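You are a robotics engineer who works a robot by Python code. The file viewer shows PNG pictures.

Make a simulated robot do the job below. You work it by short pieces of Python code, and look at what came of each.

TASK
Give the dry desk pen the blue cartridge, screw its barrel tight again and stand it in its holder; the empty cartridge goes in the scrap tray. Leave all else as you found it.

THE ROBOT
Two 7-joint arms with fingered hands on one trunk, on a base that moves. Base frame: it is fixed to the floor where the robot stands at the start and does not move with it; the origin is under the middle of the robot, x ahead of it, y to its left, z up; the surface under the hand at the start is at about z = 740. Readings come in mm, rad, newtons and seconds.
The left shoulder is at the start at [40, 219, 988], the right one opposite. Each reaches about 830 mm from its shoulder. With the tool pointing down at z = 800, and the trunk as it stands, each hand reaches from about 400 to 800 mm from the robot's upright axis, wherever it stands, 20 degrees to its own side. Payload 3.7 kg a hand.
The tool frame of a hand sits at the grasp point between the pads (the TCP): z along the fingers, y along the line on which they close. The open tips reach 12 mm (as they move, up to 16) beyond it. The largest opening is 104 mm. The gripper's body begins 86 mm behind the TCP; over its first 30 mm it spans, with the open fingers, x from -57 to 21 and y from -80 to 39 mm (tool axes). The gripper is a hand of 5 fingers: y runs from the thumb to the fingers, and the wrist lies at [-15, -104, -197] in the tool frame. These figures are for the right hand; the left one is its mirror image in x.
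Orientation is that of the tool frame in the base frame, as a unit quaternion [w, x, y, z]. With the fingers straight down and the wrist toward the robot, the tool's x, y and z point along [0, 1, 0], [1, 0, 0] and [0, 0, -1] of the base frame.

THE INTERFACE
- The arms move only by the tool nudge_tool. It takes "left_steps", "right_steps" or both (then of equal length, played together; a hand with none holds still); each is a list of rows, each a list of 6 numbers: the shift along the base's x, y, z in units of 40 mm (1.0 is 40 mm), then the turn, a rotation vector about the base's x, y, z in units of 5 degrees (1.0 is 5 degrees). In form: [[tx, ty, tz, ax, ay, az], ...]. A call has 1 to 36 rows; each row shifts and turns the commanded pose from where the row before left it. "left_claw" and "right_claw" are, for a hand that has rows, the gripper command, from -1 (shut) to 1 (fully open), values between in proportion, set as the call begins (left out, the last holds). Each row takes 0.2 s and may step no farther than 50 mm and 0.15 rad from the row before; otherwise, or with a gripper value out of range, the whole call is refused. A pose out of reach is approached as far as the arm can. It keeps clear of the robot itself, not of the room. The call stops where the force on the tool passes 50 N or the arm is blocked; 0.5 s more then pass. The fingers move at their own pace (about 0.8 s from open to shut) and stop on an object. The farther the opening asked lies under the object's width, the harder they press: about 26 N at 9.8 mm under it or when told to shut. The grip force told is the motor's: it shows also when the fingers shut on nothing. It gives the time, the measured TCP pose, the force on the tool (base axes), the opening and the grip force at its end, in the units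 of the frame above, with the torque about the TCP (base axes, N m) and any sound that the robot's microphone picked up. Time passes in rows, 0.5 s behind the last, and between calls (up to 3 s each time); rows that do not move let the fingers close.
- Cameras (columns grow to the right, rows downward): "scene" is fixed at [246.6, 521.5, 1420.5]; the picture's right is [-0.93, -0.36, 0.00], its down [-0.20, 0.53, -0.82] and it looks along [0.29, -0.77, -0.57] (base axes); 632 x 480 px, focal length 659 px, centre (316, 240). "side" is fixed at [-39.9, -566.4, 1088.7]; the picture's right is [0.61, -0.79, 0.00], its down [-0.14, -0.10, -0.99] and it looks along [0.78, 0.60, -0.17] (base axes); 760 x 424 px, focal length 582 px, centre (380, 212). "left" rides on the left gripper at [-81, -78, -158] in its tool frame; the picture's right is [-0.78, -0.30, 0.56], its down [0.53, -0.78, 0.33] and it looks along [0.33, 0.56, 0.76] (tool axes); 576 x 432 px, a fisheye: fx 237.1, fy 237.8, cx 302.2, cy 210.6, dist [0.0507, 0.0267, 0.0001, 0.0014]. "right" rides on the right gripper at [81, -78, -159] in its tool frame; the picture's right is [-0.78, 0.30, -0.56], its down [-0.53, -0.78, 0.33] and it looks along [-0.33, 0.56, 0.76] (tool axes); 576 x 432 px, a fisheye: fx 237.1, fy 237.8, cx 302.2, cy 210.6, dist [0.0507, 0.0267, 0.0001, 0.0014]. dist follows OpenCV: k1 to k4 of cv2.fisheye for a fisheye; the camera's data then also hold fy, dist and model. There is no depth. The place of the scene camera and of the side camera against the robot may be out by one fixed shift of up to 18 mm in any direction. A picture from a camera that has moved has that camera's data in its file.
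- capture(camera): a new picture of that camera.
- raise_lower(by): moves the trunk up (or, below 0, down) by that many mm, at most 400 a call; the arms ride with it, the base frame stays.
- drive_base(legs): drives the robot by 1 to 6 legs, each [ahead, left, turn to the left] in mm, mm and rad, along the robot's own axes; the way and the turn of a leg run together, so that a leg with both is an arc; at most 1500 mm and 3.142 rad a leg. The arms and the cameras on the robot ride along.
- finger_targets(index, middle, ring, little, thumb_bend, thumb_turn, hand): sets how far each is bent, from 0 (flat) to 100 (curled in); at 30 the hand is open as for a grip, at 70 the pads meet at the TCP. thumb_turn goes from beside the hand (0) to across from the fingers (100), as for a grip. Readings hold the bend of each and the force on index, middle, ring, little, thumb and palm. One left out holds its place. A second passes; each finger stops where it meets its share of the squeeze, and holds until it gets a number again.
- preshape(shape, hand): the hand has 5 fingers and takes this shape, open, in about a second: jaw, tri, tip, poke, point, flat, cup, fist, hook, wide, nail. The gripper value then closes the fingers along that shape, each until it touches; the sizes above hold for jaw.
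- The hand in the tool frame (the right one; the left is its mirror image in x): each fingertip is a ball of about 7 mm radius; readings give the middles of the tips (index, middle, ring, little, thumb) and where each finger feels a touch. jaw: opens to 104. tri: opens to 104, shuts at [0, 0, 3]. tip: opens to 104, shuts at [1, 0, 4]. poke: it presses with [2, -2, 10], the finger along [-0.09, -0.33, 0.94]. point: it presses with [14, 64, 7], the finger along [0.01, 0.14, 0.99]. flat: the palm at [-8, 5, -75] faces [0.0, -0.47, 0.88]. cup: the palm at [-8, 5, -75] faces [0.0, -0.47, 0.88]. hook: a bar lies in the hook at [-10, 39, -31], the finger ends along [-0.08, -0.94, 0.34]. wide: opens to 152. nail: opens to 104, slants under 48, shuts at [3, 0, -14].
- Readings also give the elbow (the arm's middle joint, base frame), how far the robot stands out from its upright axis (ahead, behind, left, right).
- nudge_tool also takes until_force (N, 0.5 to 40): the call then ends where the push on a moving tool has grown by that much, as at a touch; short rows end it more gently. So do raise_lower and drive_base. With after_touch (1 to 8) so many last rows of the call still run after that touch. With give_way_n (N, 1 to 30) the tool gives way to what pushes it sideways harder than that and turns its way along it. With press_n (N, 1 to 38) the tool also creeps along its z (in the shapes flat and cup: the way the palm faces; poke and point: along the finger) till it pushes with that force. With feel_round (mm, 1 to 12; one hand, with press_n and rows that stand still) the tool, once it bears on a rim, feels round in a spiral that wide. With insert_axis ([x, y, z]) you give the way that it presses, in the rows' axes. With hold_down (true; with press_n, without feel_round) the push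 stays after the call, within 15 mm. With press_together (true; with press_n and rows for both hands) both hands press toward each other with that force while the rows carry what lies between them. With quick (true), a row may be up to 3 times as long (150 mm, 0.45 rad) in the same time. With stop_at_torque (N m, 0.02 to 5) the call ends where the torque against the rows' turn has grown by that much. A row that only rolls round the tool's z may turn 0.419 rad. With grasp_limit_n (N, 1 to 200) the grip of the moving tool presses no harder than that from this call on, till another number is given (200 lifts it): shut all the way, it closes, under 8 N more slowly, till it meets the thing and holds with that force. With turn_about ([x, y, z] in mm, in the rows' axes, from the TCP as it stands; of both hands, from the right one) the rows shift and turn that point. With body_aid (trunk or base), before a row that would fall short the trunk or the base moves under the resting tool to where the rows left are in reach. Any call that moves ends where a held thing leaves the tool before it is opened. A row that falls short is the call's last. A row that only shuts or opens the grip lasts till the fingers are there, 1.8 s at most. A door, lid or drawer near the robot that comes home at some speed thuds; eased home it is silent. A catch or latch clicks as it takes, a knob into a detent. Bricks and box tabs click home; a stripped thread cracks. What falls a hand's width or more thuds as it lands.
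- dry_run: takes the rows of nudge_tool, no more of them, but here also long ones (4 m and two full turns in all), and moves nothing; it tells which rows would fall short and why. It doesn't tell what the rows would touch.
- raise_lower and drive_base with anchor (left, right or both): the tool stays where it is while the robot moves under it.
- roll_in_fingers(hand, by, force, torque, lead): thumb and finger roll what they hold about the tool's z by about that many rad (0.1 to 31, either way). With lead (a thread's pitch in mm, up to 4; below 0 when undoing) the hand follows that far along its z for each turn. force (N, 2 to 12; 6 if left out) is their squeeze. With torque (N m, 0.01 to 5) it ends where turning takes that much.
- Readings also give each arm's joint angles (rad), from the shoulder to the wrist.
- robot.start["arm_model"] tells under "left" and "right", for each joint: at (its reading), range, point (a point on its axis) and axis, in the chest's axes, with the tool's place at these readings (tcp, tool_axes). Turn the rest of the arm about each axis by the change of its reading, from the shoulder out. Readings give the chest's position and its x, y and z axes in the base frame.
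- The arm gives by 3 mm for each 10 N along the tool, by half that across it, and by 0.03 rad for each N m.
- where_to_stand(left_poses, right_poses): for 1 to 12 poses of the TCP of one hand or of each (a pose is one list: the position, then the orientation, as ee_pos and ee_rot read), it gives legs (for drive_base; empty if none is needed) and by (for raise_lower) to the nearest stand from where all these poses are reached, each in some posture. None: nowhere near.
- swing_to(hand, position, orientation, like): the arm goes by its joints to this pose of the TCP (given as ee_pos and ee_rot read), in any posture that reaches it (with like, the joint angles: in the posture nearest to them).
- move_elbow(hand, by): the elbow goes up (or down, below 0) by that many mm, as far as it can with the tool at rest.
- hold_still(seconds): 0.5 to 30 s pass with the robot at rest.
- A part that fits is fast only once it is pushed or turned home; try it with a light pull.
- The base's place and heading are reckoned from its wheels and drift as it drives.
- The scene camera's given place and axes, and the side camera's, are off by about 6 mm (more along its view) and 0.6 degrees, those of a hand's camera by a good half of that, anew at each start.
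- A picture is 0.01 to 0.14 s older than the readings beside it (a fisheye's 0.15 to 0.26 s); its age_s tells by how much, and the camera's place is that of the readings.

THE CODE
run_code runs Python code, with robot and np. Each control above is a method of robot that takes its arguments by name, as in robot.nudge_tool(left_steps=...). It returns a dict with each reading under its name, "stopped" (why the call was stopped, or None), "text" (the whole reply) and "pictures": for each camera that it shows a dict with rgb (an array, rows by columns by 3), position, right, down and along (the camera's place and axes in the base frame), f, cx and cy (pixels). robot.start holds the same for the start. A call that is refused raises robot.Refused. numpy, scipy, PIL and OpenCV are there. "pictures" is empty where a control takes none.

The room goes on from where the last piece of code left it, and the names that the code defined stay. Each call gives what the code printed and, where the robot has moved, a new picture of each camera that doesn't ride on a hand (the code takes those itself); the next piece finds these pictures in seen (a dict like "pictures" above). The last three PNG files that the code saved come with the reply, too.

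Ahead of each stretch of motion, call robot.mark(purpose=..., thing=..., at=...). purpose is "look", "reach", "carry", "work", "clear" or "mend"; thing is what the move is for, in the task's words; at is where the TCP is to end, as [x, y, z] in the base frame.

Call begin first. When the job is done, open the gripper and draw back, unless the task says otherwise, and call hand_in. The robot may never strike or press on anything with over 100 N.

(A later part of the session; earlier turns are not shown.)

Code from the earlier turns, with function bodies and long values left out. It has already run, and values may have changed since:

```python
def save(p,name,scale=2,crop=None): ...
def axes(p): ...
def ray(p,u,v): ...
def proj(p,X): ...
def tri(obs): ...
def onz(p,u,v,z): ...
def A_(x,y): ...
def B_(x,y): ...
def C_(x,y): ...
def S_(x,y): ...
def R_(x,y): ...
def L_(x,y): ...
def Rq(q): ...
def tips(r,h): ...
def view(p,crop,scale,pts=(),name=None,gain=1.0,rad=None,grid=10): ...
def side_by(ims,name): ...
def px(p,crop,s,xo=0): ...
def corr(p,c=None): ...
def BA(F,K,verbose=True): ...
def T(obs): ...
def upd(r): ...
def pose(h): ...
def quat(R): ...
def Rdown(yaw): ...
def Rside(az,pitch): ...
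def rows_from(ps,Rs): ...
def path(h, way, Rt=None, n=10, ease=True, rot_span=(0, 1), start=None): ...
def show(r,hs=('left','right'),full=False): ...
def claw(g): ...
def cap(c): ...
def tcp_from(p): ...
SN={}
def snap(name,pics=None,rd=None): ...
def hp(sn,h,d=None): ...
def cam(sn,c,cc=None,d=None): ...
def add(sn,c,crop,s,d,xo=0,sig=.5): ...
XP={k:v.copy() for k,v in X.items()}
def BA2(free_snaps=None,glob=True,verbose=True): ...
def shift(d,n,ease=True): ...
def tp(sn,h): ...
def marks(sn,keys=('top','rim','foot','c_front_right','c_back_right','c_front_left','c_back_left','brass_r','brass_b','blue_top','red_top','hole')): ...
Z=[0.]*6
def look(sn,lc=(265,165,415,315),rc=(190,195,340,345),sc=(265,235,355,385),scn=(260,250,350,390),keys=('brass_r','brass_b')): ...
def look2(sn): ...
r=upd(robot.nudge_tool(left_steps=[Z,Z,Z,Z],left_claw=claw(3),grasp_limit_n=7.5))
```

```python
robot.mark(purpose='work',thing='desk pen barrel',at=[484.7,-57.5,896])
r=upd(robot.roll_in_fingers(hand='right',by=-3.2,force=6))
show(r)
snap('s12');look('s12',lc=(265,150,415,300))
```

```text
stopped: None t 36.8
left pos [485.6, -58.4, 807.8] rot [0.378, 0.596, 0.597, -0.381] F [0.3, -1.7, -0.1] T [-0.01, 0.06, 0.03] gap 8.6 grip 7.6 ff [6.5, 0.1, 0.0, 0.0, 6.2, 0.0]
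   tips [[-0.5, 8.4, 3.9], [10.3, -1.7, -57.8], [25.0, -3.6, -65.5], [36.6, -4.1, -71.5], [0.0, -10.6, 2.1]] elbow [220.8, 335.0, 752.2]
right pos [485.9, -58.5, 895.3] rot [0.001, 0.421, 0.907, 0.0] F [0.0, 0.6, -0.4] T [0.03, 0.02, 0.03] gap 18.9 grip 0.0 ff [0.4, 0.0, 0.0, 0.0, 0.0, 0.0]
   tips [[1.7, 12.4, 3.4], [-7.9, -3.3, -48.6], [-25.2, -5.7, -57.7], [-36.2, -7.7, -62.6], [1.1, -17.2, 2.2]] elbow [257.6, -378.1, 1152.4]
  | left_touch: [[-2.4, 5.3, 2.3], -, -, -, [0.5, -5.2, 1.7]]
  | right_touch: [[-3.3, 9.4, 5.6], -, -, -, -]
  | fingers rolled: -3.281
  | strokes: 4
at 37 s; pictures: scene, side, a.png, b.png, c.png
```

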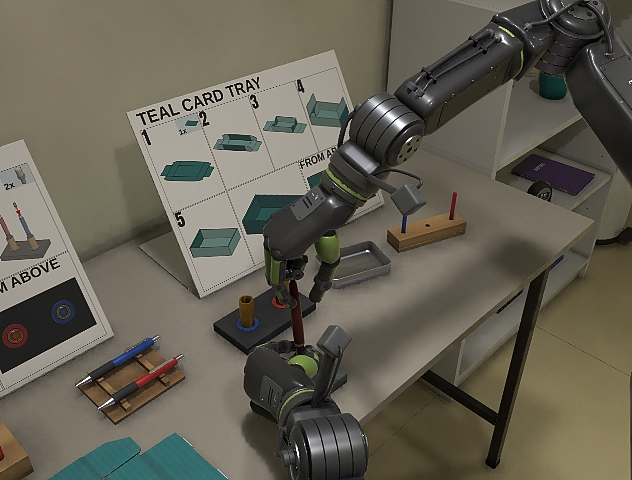

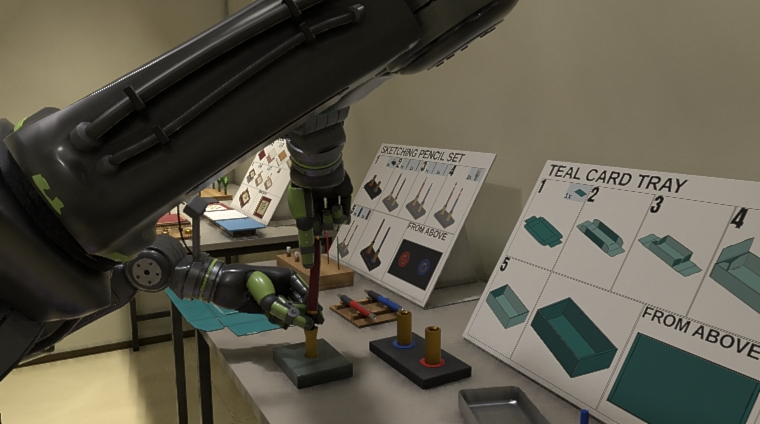

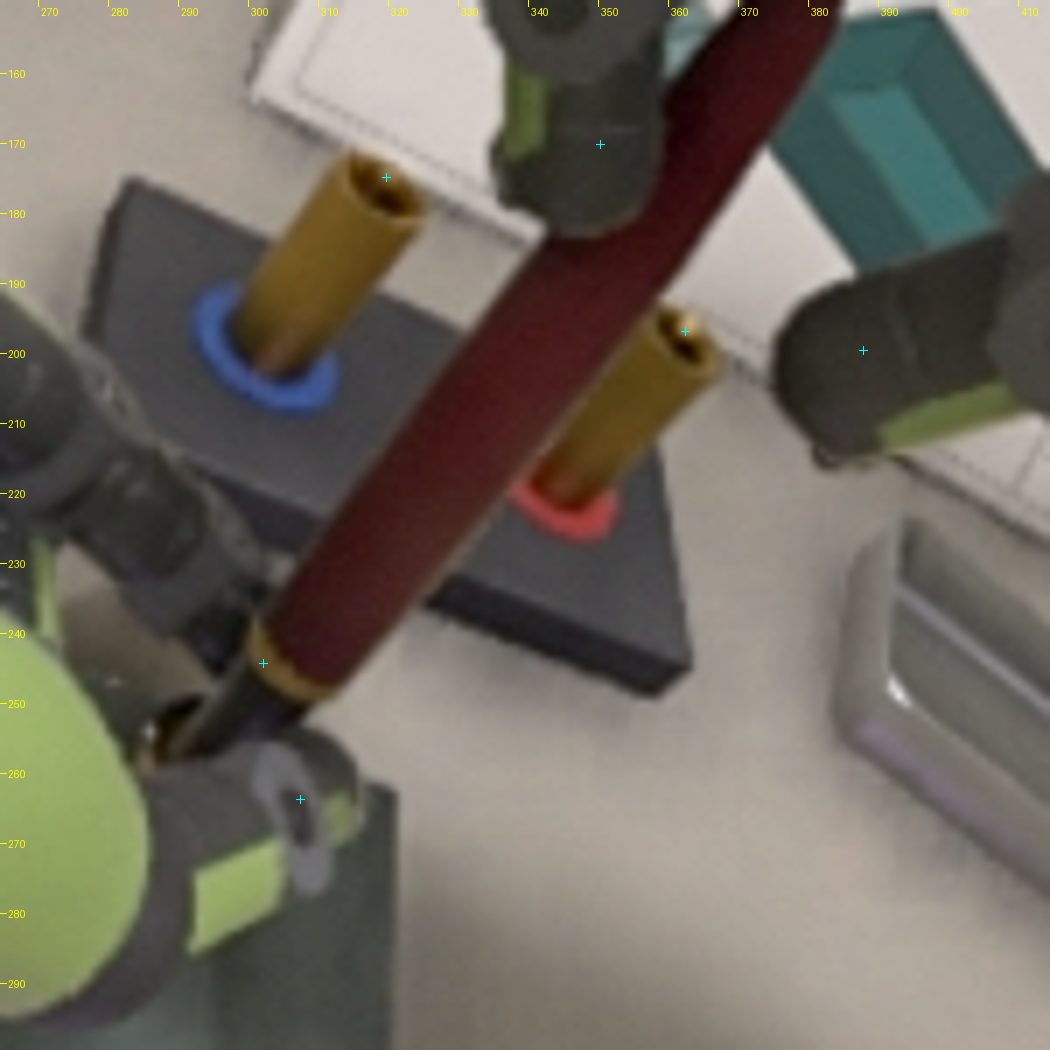

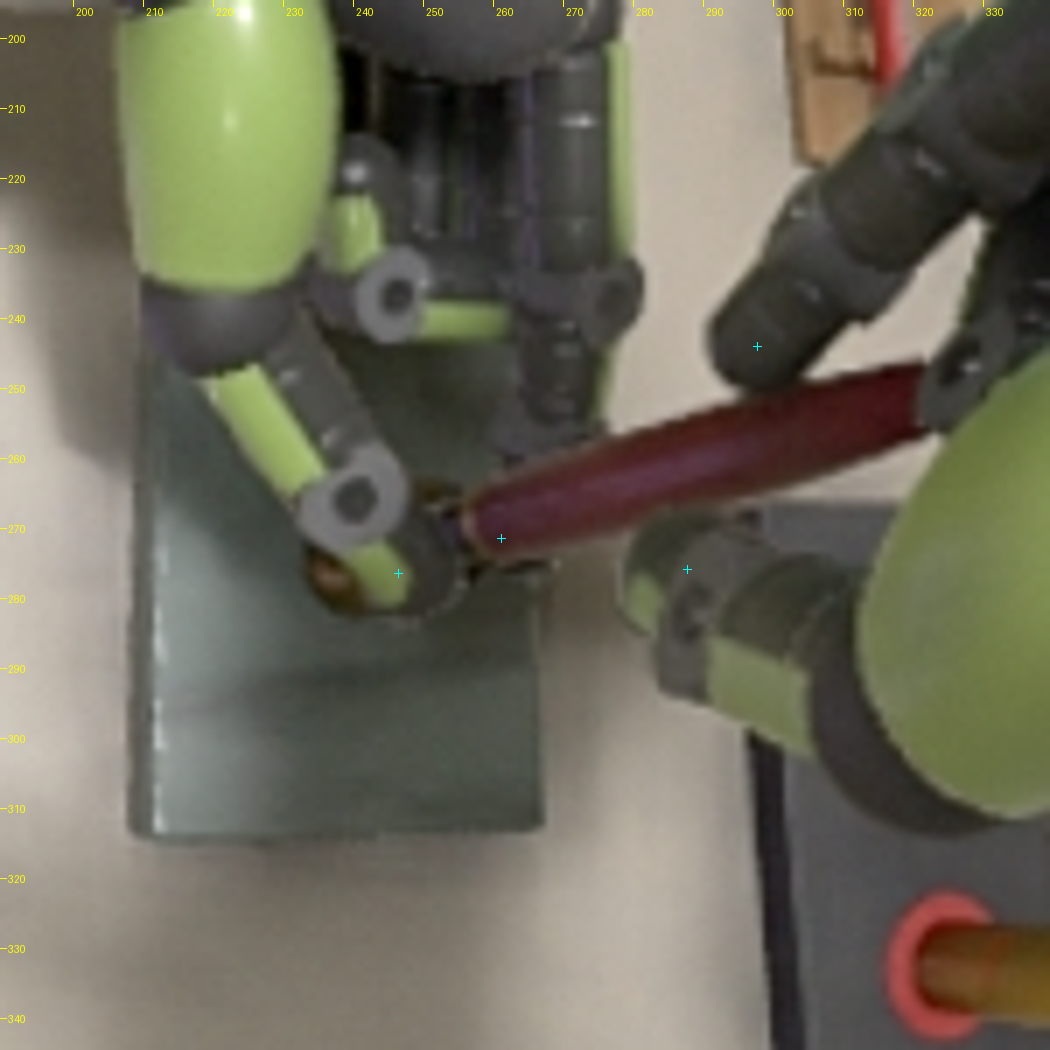

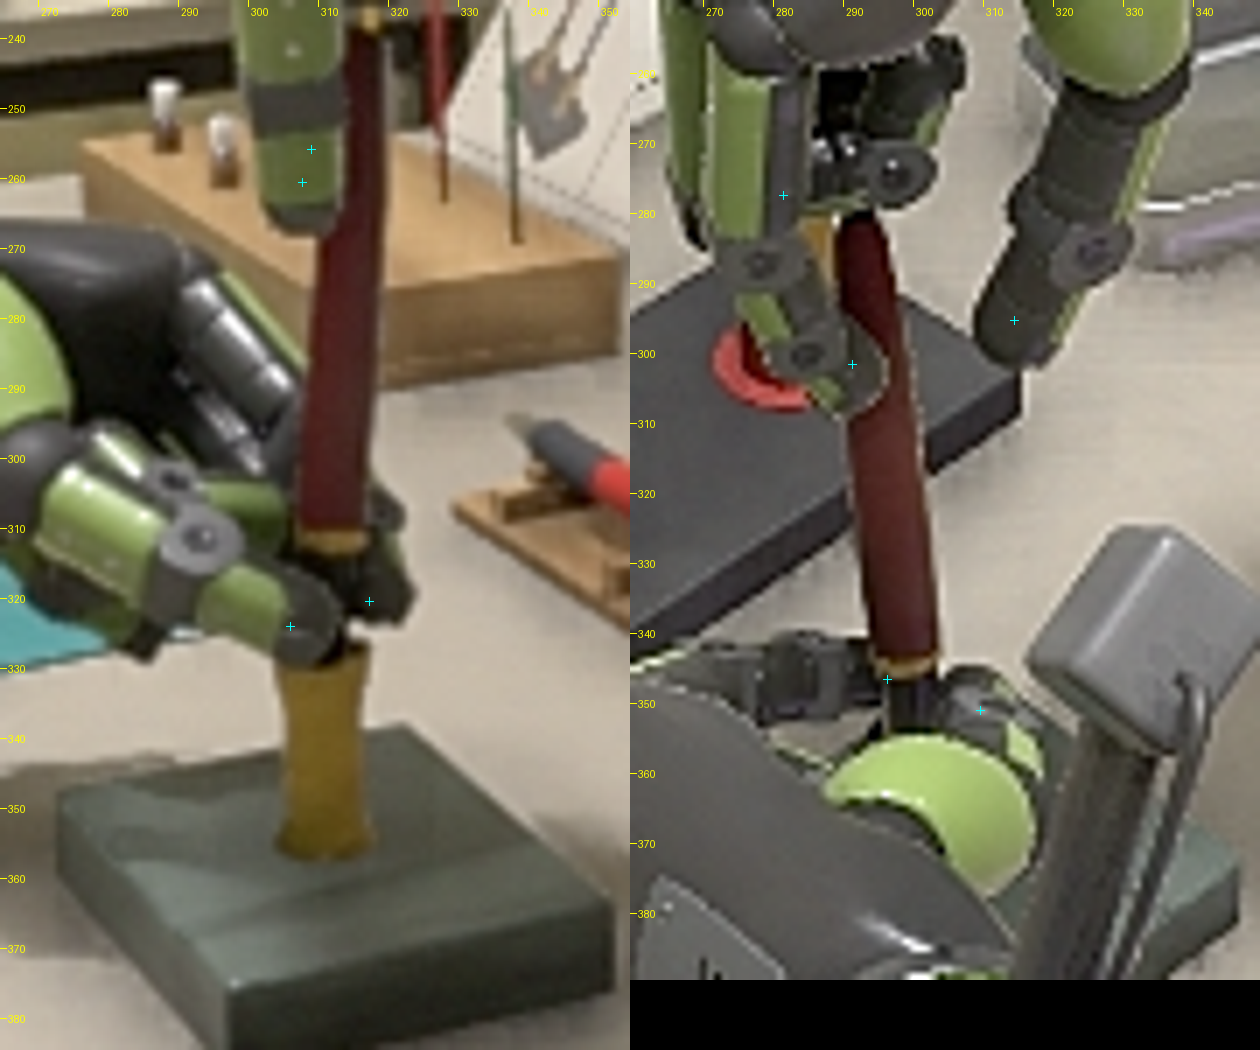

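```python
add('s12','left',(265,150),7,{'brass_b':(381,187),'ring_b':(266,347),'brass_r':(683,340),'bk_bl':(131,177),'bk_fr':(692,664),'card_bl':(251,90),'Ri':(578,160),'Rt':(858,375),'ring12':(297,660),'cbr12':(399,790)})
add('s12','right',(190,195),7,{'ring_r':(946,965),'Ri':(760,338),'cfr12':(157,835),'cbr12':(543,828)})
add('s12','side',(265,235),7,{'Rt':(305,187),'ring12':(332,541),'cfr12':(236,992),'cbr12':(613,902)})
add('s12','scene',(260,250),7,{'Ri':(850,378),'Rt':(1014,325),'ring12':(907,662),'cfr12':(1241,868)},xo=630)
BA2(['s12'],glob=False)
def line_fit(sn,segs):
    # segs: list of (cam,(u,v),(u,v)); returns point at z=800 and slope dx/dz, dy/dz
    A=[];b=[]
    for c,p1,p2 in segs:
        k=cam(sn,c);o,d1=ray(k,*p1);_,d2=ray(k,*p2);n=np.cross(d1,d2);n/=np.linalg.norm(n)
        for d in(d1,d2):
            dist=np.linalg.norm((o-np.r_[XP['rim5']])[:2])/np.linalg.norm(d[:2]);z=(o+d*dist)[2]-800
            A.append([n[0],n[1],n[0]*z,n[1]*z]);b.append(n@o-n[2]*(800+z))
    A=np.array(A);b=np.array(b);x=np.linalg.lstsq(A,b,rcond=None)[0]
    return x,(A@x-b).round(1)
def uv(crop,s,x,y,xo=0): return (crop[0]+(x-xo)/s-.5,crop[1]+y/s-.5)
L,e=line_fit('s12',[('left',uv((265,150),7,297,660),uv((265,150),7,748,75)),('right',uv((190,195),7,478,522),uv((190,195),7,900,400)),('side',uv((265,235),7,332,541),uv((265,235),7,350,300)),('scene',uv((260,250),7,907,662,630),uv((260,250),7,863,235,630))])
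print(L,e,'at 892',L[:2]+92*L[2:],'ring',XP['ring12'].round(1),XP['cfr12'].round(1),XP['cbr12'].round(1))
print(tp('s12','right')[[0,4]].round(1))
```

```text
s12 left [486.2 -58.2 808.9] d [0.6 0.2 1.1] [ 0.03 -0.06 -0.02]
s12 right [485.8 -57.9 894.5] d [-0.1  0.6 -0.8] [-0.06  0.01 -0.04]
rms 0.52 big [(('s12', 'left', 'Ri'), [1.3, 0.7]), (('s12', 'left', 'Rt'), [-1.1, -0.8]), (('s12', 'right', 'Ri'), [-0.4, 1.2])]
[ 4.86922019e+02 -5.73344871e+01  9.07169136e-02 -3.11335204e-02] [-0.2  0.1  0.3  0.2 -0.1 -0.4 -0.  -0.2] at 892 [495.26797477 -60.19877098] ring [488.4 -57.8 818.7] [432.9 -86.4 758.1] [ 498.9 -117.4  760.1]
[[494.2 -48.6 891.1]
 [471.9 -68.2 892.3]]
at 37 s; pictures: none, as the robot has not moved
```

```python
def multi(c,n=6):
    ps=[cap(c) for i in range(n)];p=dict(ps[0]);p['rgb']=np.mean([np.asarray(q['rgb'],float) for q in ps],0);return p
ml=multi('left');ms=multi('side');mc=multi('scene')
side_by([view(SN['s11']['pics']['left'],(280,225,330,275),14,gain=3),view(ml,(280,225,330,275),14,gain=3)],'a.png')
side_by([view(ms,(295,300,330,335),20,gain=2.5),view(mc,(283,330,318,365),20,gain=2.5)],'b.png')
```

```text
at 37 s; pictures: a.png, b.png
```

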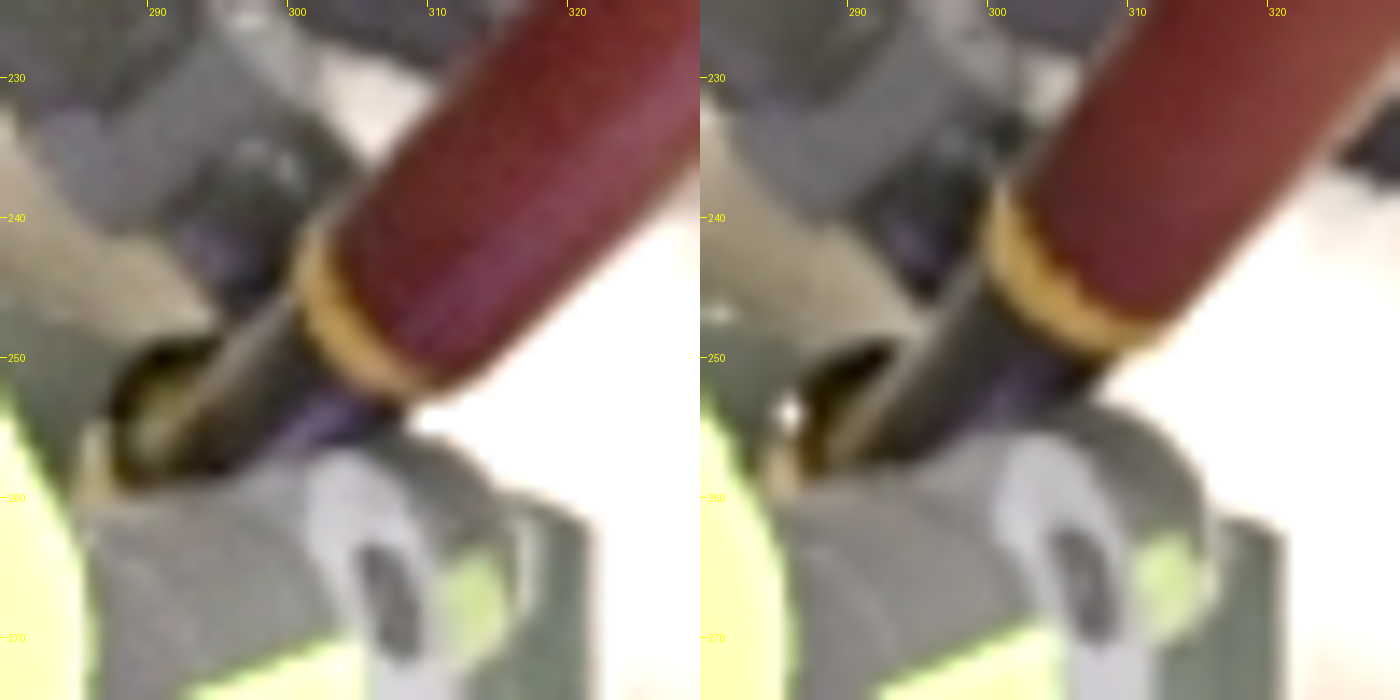

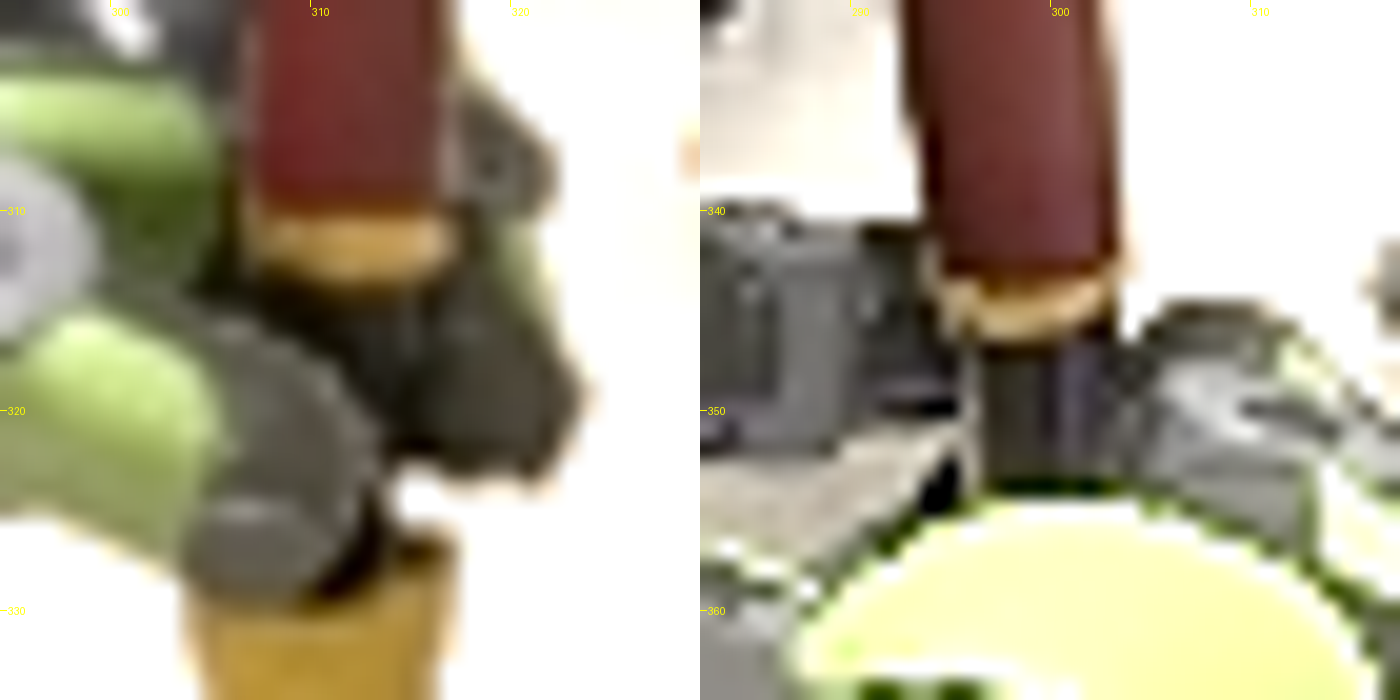

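```python
from scipy.ndimage import map_coordinates
def prof(p,c,d,half=2.5,L=10):
    d=np.array(d,float);d/=np.linalg.norm(d);n=np.array([-d[1],d[0]]);t=np.arange(-L,L+.01,.25)
    a=np.asarray(p['rgb'],float);o=[]
    for ch in range(3):
        o.append(np.mean([map_coordinates(a[...,ch],[c[1]+t*d[1]+w*n[1],c[0]+t*d[0]+w*n[0]],order=1) for w in np.arange(-half,half+.01,.5)],0))
    return t,np.array(o)
def goldw(p,c,d,half=2):
    t,o=prof(p,c,d,half);g=o[1]-o[2]*0.8;base=np.median(g);g=g-base
    m=g>g.max()/2
    return round(float(g[np.abs(t-t[g.argmax()])<4].sum()*.25),1),round(float(g.max()),1),round(float(m.sum()*.25),2)
for s,c in [('s5',(307.5,252)),('s9',(307.5,250)),('s10',(307.5,250)),('s11',(304,249)),('s12',(305,245.5))]:
    print(s,goldw(SN[s]['pics']['left'],c,(.66,-.75)))
for s,c in [('s5',(310.5,316.5)),('s9',(311,314)),('s10',(311,314)),('s11',(310.5,314)),('s12',(312,312))]:
    print(s,goldw(SN[s]['pics']['side'],c,(0,-1)))
for s,c in [('s5',(301.5,348.5)),('s9',(301.5,346)),('s10',(301.5,346)),('s11',(301.5,346)),('s12',(299,345))]:
    print(s,goldw(SN[s]['pics']['scene'],c,(0,-1)))
```

```text
s5 (88.7, 25.8, 3.25)
s9 (64.7, 19.6, 3.5)
s10 (63.2, 18.3, 3.5)
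s11 (78.2, 21.6, 3.5)
s12 (83.9, 22.2, 3.75)
s5 (77.4, 24.1, 3.0)
s9 (88.9, 29.0, 3.25)
s10 (100.0, 29.8, 3.25)
s11 (86.6, 29.3, 3.0)
s12 (80.1, 26.0, 3.0)
s5 (73.1, 64.3, 1.0)
s9 (35.2, 19.0, 2.75)
s10 (28.9, 17.6, 3.5)
s11 (94.5, 69.5, 1.25)
s12 (44.0, 54.1, 0.75)
at 37 s; pictures: none, as the robot has not moved
```

```python
robot.mark(purpose='mend',thing='desk pen barrel',at=[496,-59.3,894.5])
r=upd(robot.nudge_tool(right_steps=[Z]+shift([10.2,-1.4,0],3),right_claw=claw(27)))
show(r,('right',))
snap('s13');look('s13',lc=(265,130,415,280))
```

```text
stopped: None t 38.2
right pos [494.4, -59.2, 896.5] rot [0.0, 0.421, 0.907, 0.0] F [0.2, 0.1, -0.4] T [0.01, 0.02, 0.01] gap 26.8 grip 0.1 ff [0.1, 0.0, 0.1, 0.0, 0.0, 0.0]
   tips [[-0.6, 20.6, 4.2], [-7.6, -2.7, -47.3], [-25.8, -6.1, -56.3], [-36.4, -8.2, -61.4], [0.5, -21.4, 2.2]] elbow [264.1, -375.2, 1149.9]
  | left_touch: [[-0.4, 4.1, 1.5], -, -, -, [0.9, -5.1, 1.0]]
  | right joints allow a turn about the tool's z of: [0.349, -0.698]
at 38 s; pictures: scene, side, a.png, b.png, c.png
```

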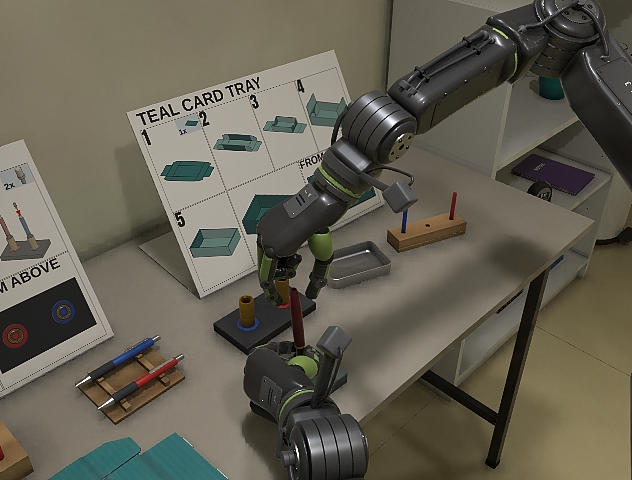

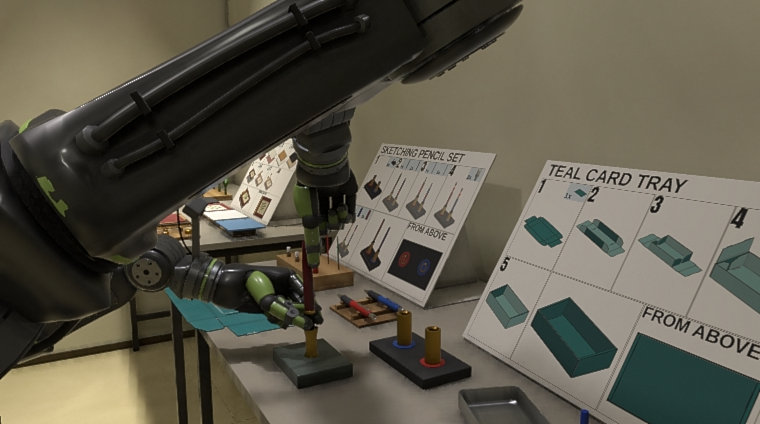

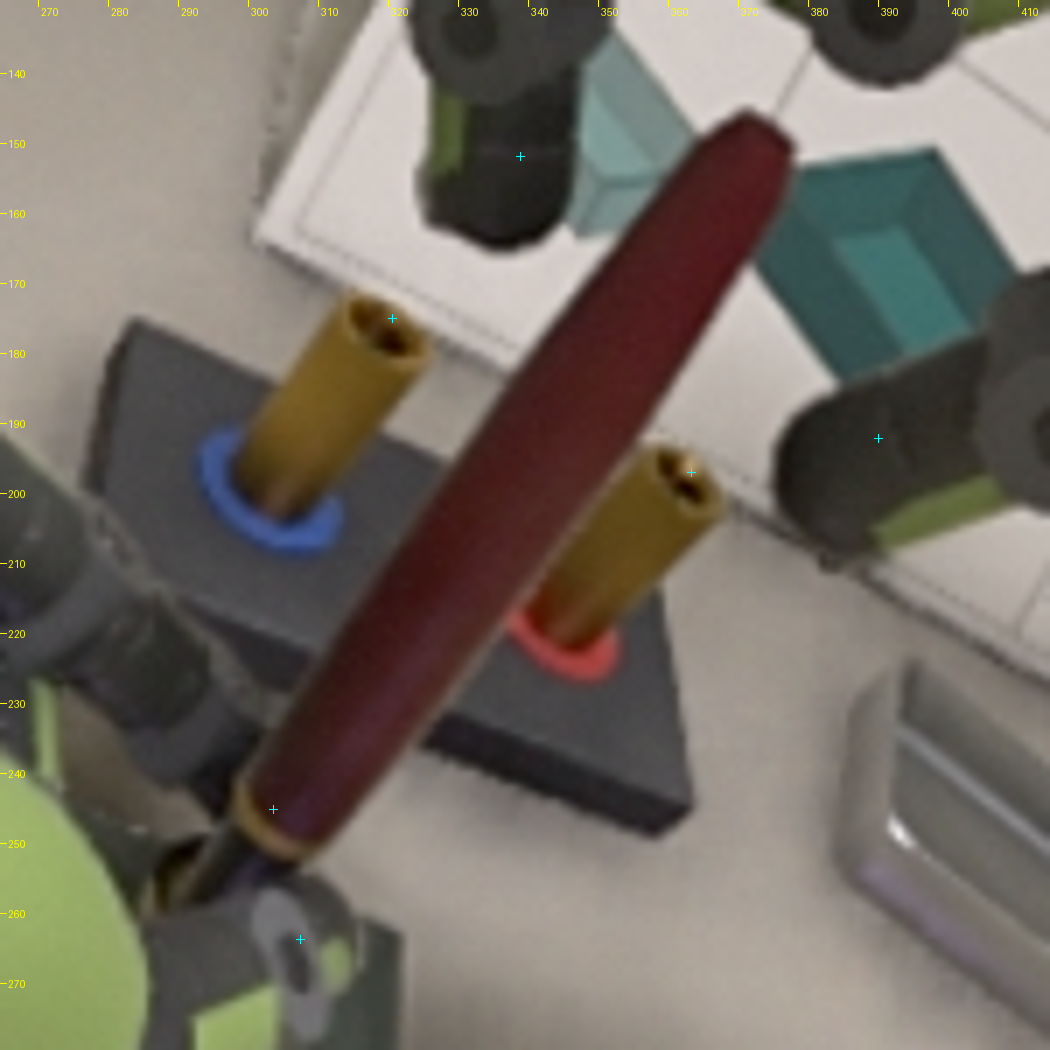

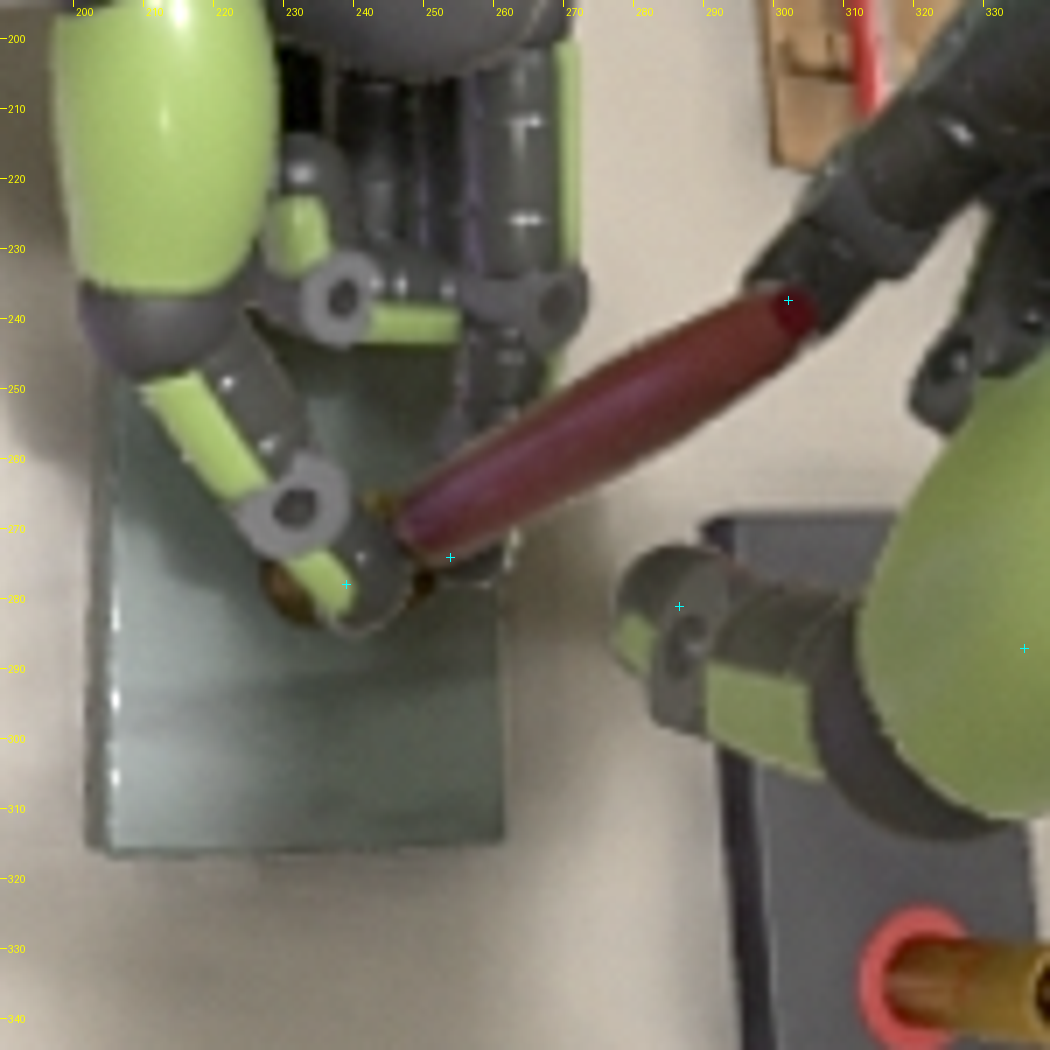

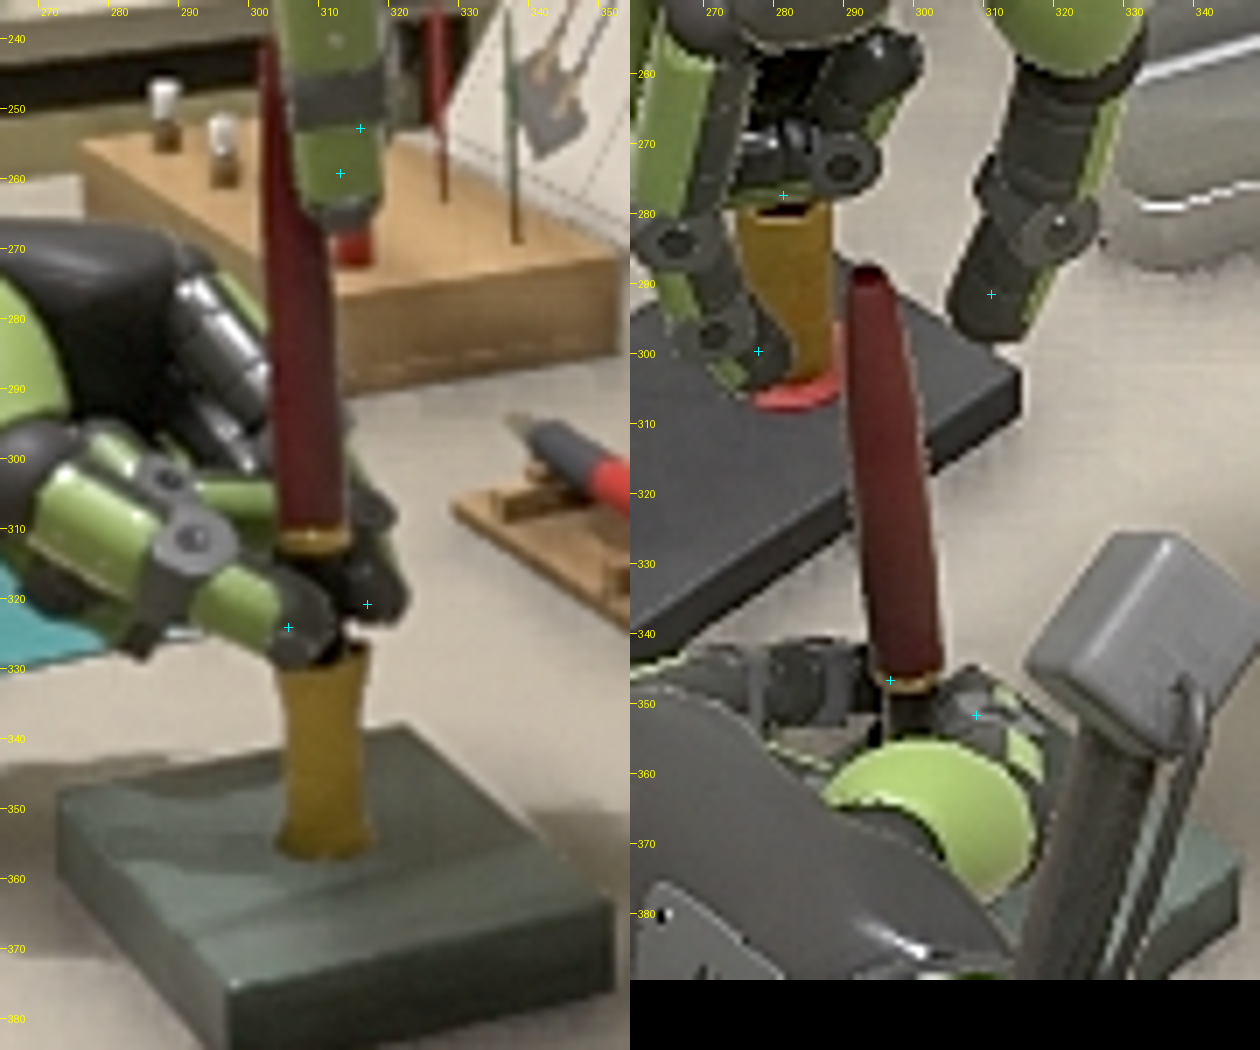

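```python
add('s13','left',(265,130),7,{'brass_b':(387,326),'ring_b':(268,490),'brass_r':(686,479),'bk_bl':(135,318),'bk_fr':(695,803),'card_bl':(253,232),'Ri':(500,173),'Rt':(866,468),'ring13':(276,823),'cbr12':(403,933),'top13':(768,132)})
add('s13','right',(190,195),7,{'ring_r':(922,980),'cfr12':(108,852),'cbr12':(503,840),'top13':(794,311)})
add('s13','side',(265,235),7,{'Rt':(342,178),'ring13':(314,538)})
add('s13','scene',(260,250),7,{'Ri':(750,358),'Rt':(990,298),'ring13':(906,678),'top13':(867,275)},xo=630)
BA2(['s13'],glob=False)
a,b=XP['ring13'],XP['top13'];print(a.round(1),b.round(1))
c=b+(a-b)/np.linalg.norm(a-b)*23;print('grip point',c.round(1))
t,R=hp('s13','right');tgt=c-R.apply([0,-1.2,3.8]);print(tgt.round(1),(tgt-t).round(1))
```

```text
s13 left [486.9 -57.7 808.6] d [ 0.9 -0.2  1.4] [ 0.1   0.01 -0.11]
s13 right [494.1 -59.1 895.2] d [-0.3  0.1 -1.3] [-0.03  0.03 -0.07]
rms 0.55 big [(('s13', 'left', 'Ri'), [0.8, 1.8]), (('s13', 'side', 'ring13'), [-0.7, 1.1]), (('s13', 'scene', 'Ri'), [1.4, -0.0])]
[486.7 -53.9 817.9] [491.2 -47.6 914.3]
grip point [490.1 -49.1 891.4]
[491.1 -48.3 895.2] [-3.  10.8  0.1]
at 38 s; pictures: none, as the robot has not moved
```

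```python
robot.mark(purpose='mend',thing='desk pen barrel',at=[491.1,-48.3,895.2])
r=upd(robot.nudge_tool(right_steps=shift([-3.0,10.8,0],3),right_claw=claw(22)))
r=upd(robot.nudge_tool(right_steps=[Z,Z],right_claw=-1,grasp_limit_n=7.5))
show(r,('right',))
if r['right_finger forces'][0]>2 and r['right_finger forces'][4]>2:
    robot.mark(purpose='mend',thing='desk pen section',at=[487,-15,824])
    RL=Rside(-90,0)
    rl=[Z,Z]+path('left',[[486.5,-15,824]],RL,n=7,rot_span=(.15,1))
    rr=[Z,Z]+shift([-4.6,-8.4,17],7)
    print(robot.dry_run(left_steps=rl,right_steps=rr)['text'])
    r=upd(robot.nudge_tool(left_steps=rl,right_steps=rr,left_claw=claw(40)))
    show(r)
snap('s14');look('s14',lc=(265,165,415,315))
```

```text
stopped: None t 40.7
right pos [491.9, -47.0, 895.1] rot [0.0, 0.421, 0.907, 0.0] F [0.2, -0.5, 0.6] T [-0.04, 0.01, 0.04] gap 8.3 grip 7.6 ff [6.9, 0.1, 0.0, 0.0, 7.3, 0.1]
   tips [[0.7, 10.7, 4.4], [-8.6, -2.5, -53.3], [-24.9, -7.3, -60.9], [-36.5, -6.5, -65.9], [-0.4, -11.2, 2.5]] elbow [276.2, -377.0, 1132.4]
  | left_mean force: [-1.5, 0.02, 0.0]
  | left_touch: [[-0.4, 4.3, 0.8], -, -, -, [1.0, -4.9, 1.4]]
  | right_mean force: [-0.23, -0.01, -0.01]
  | right_touch: [[2.2, 6.0, 4.0], -, -, -, [0.9, -6.4, 3.9]]
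  | right joints allow a turn about the tool's z of: [0.175, -0.698]
every row is in reach
left fingertips at the last pose, as now bent (base frame): [[495.0, -19.0, 827.0], [485.0, 43.0, 816.0], [483.0, 50.0, 800.0], [482.0, 55.0, 788.0], [477.0, -17.0, 825.0]]
right fingertips at the last pose, as now bent (base frame): [[495.0, -48.0, 909.0], [490.0, -64.0, 966.0], [498.0, -79.0, 974.0], [505.0, -88.0, 979.0], [479.0, -63.0, 910.0]]
stopped: None t 44.5
left pos [486.6, -14.3, 825.5] rot [0.501, 0.5, 0.499, -0.5] F [0.4, 0.7, 0.2] T [0.02, 0.02, -0.03] gap 41.4 grip 0.1 ff [0.0, 0.0, 0.0, 0.0, 0.1, 0.0]
   tips [[-0.3, 27.6, 3.8], [8.8, -3.6, -47.3], [24.9, -6.4, -55.2], [35.4, -9.0, -61.3], [0.1, -28.7, 1.4]] elbow [179.3, 387.3, 755.0]
right pos [487.9, -57.3, 912.5] rot [0.0, 0.421, 0.907, 0.0] F [0.1, 0.0, -0.7] T [-0.01, -0.01, 0.01] gap 7.6 grip 7.8 ff [7.0, 0.0, 0.1, 0.0, 6.7, 0.0]
   tips [[0.7, 10.7, 4.4], [-7.7, -1.9, -58.0], [-25.7, -4.3, -64.7], [-36.1, -4.7, -70.6], [-0.4, -11.2, 2.5]] elbow [266.3, -386.8, 1139.5]
  | right_touch: [[0.3, 6.3, 4.1], -, -, -, [1.6, -5.4, 4.0]]
  | left joints allow a turn about the tool's z of: [6.283, -3.142]
  | right joints allow a turn about the tool's z of: [0.349, -0.698]
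at 45 s; pictures: scene, side, a.png, b.png, c.png
```

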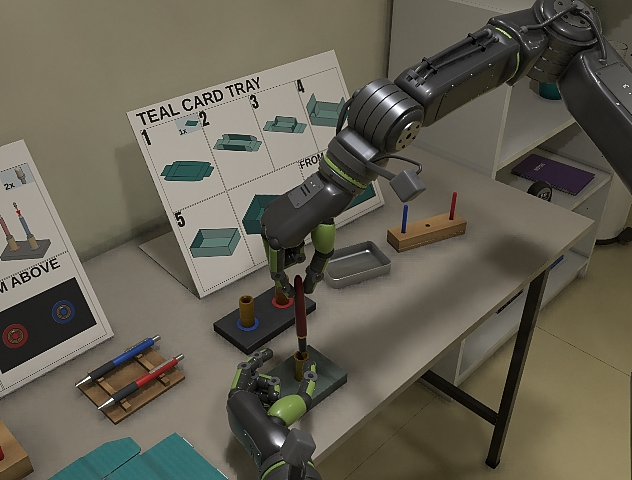

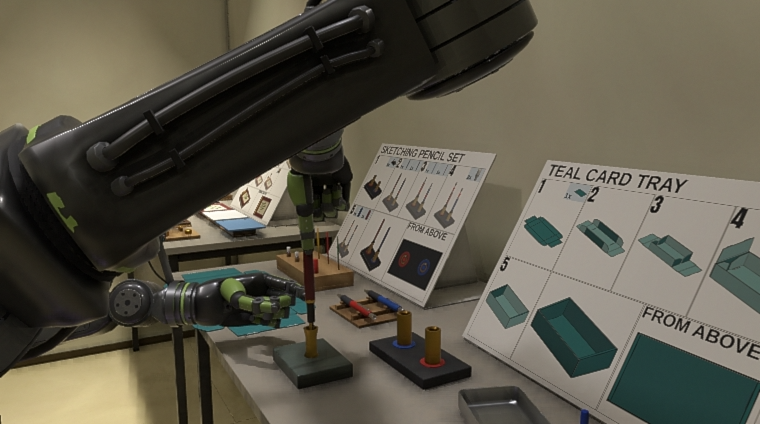

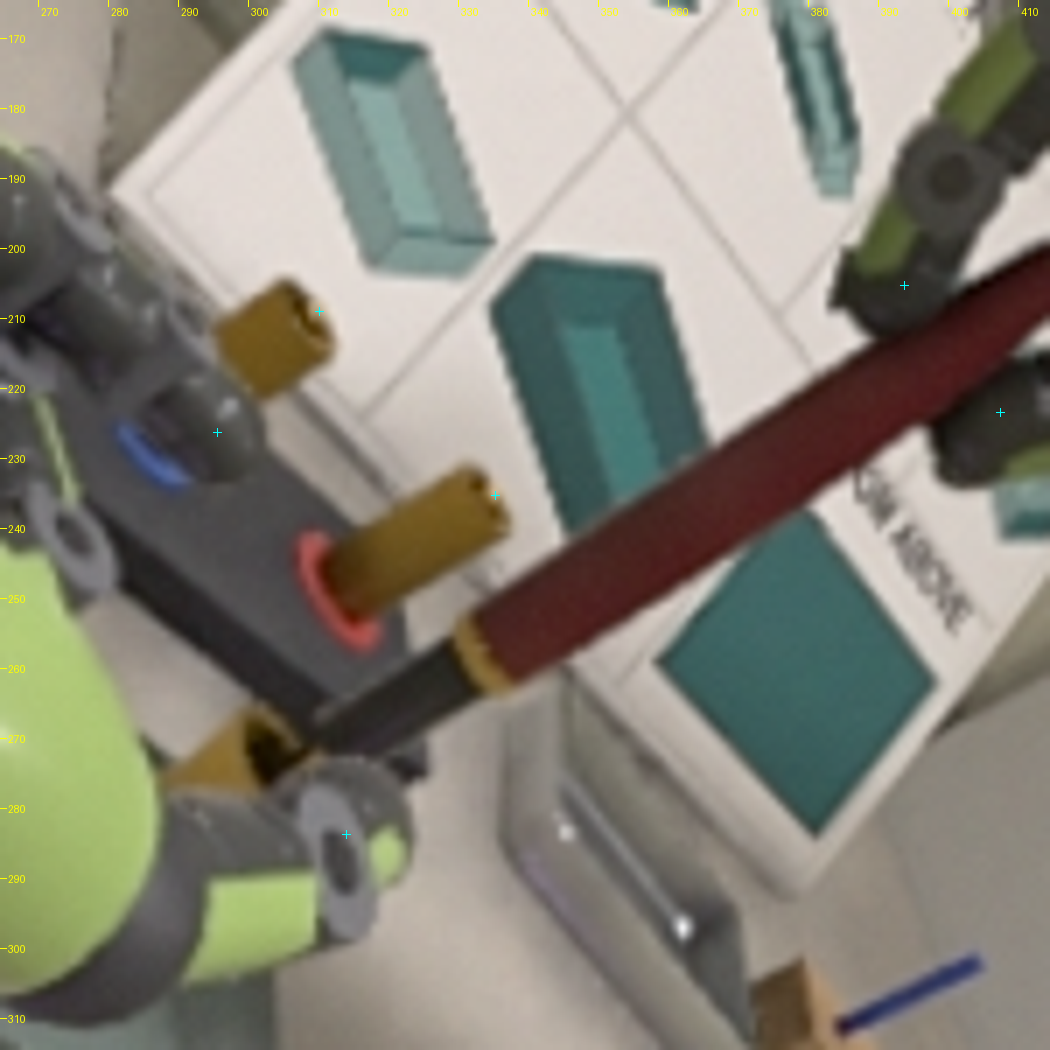

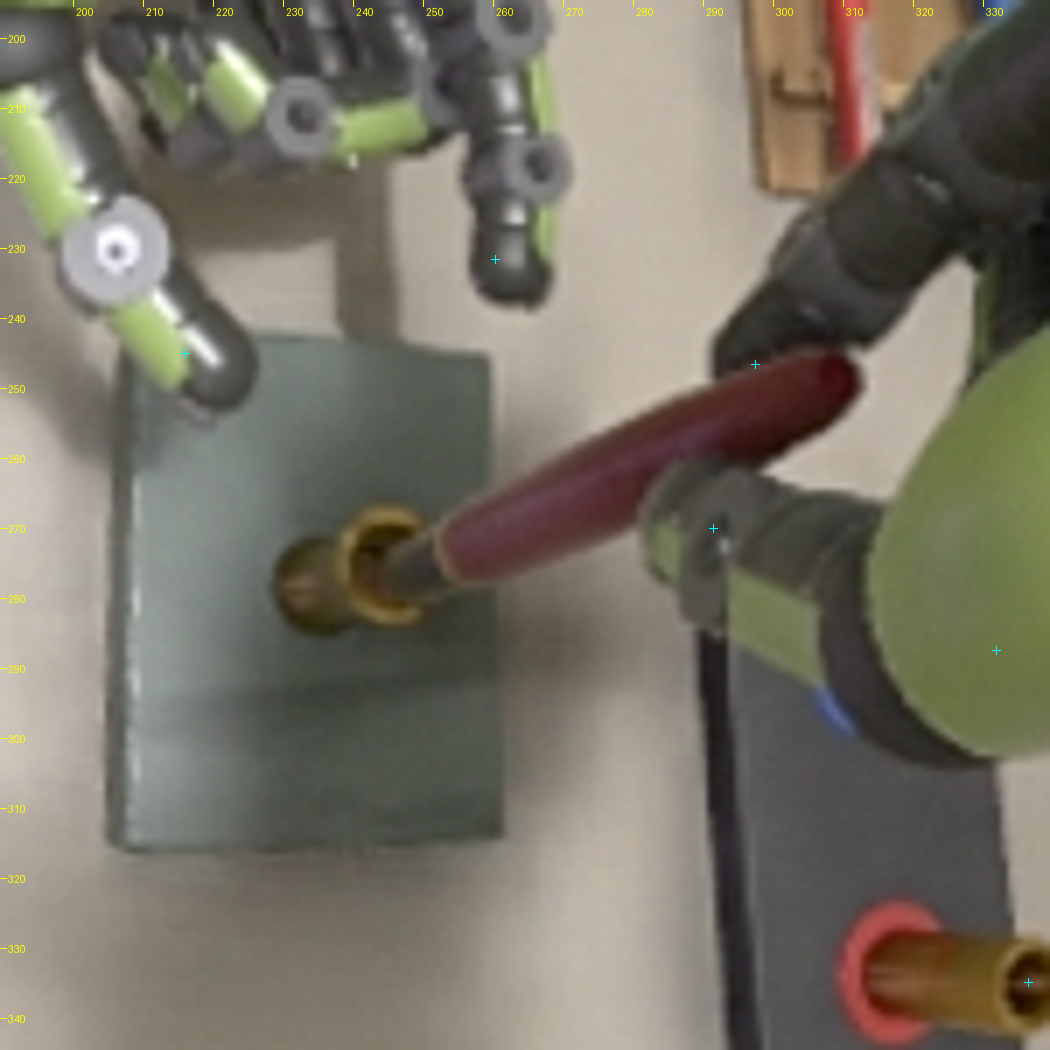

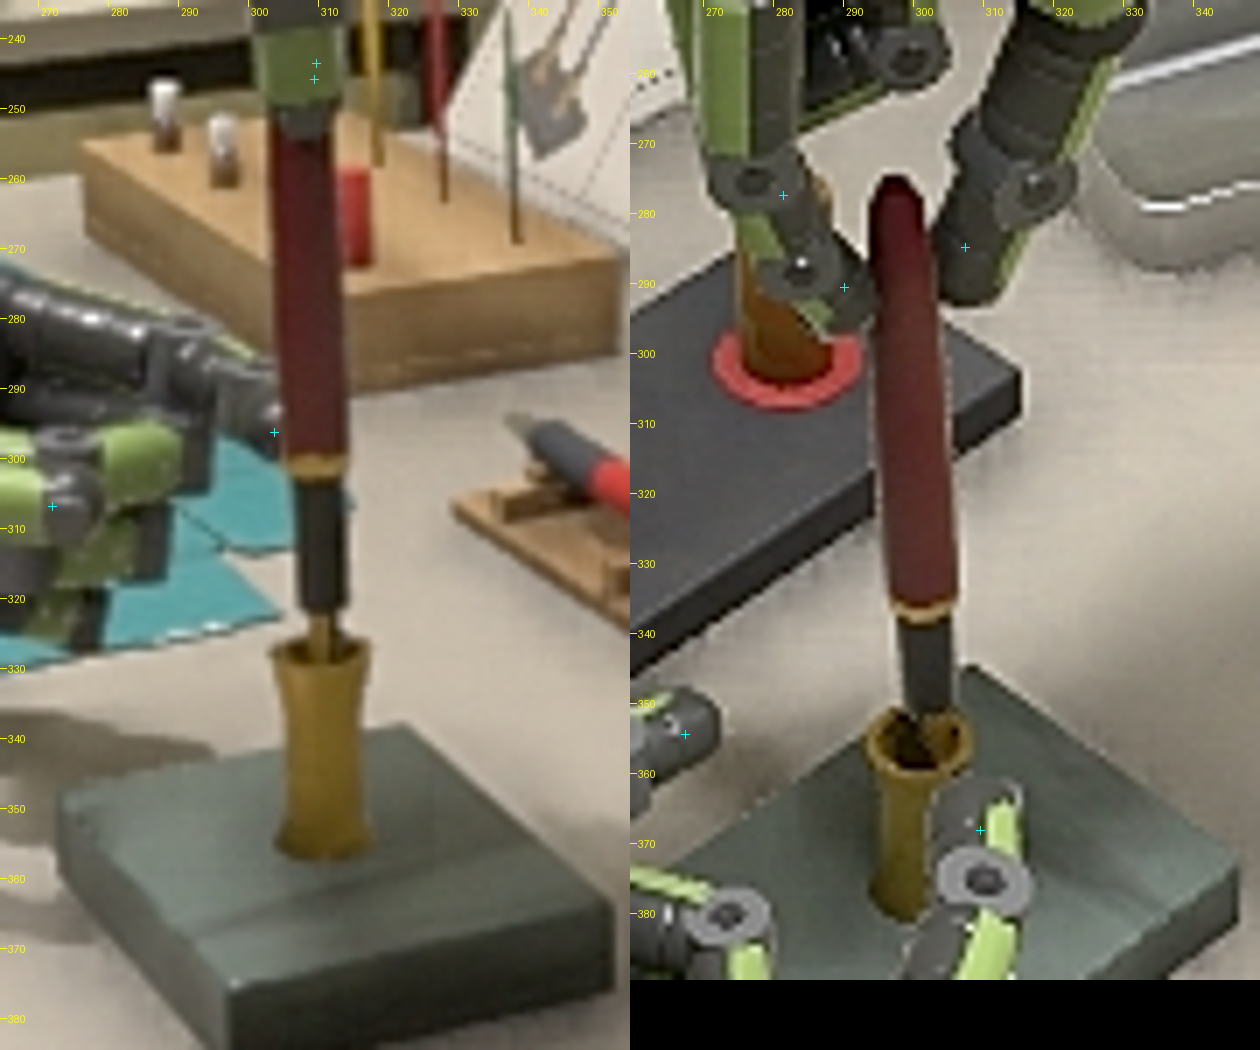

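```python
robot.mark(purpose='reach',thing='desk pen section',at=[486,-54,822])
r=upd(robot.preshape(shape='tri',hand='left'))
show(r)
snap('s15');look('s15',lc=(265,165,435,335))
```

```text
stopped: None t 45.4
left pos [486.4, -14.2, 825.5] rot [0.501, 0.5, 0.499, -0.5] F [-0.5, 0.1, 0.2] T [0.0, 0.01, 0.02] gap 99.0 grip 0.1 ff [0.0, 0.1, 0.0, 0.0, 0.1, 0.0]
   tips [[-8.7, 59.3, 3.1], [8.4, 51.8, 3.4], [24.9, -6.4, -55.2], [35.4, -9.0, -61.3], [-0.2, -58.7, 1.5]] elbow [179.3, 387.3, 755.0]
right pos [487.9, -57.2, 912.5] rot [0.0, 0.421, 0.907, 0.0] F [0.0, 0.4, -0.2] T [-0.03, 0.0, -0.01] gap 7.6 grip 7.5 ff [6.8, 0.1, 0.0, 0.0, 6.6, 0.1]
   tips [[0.7, 10.7, 4.4], [-7.7, -1.9, -58.0], [-25.7, -4.3, -64.7], [-36.1, -4.7, -70.6], [-0.4, -11.2, 2.5]] elbow [266.3, -386.8, 1139.5]
  | right_touch: [[0.7, 7.6, 4.6], -, -, -, [1.0, -5.0, 3.6]]
at 45 s; pictures: scene, side, a.png, b.png, c.png
```

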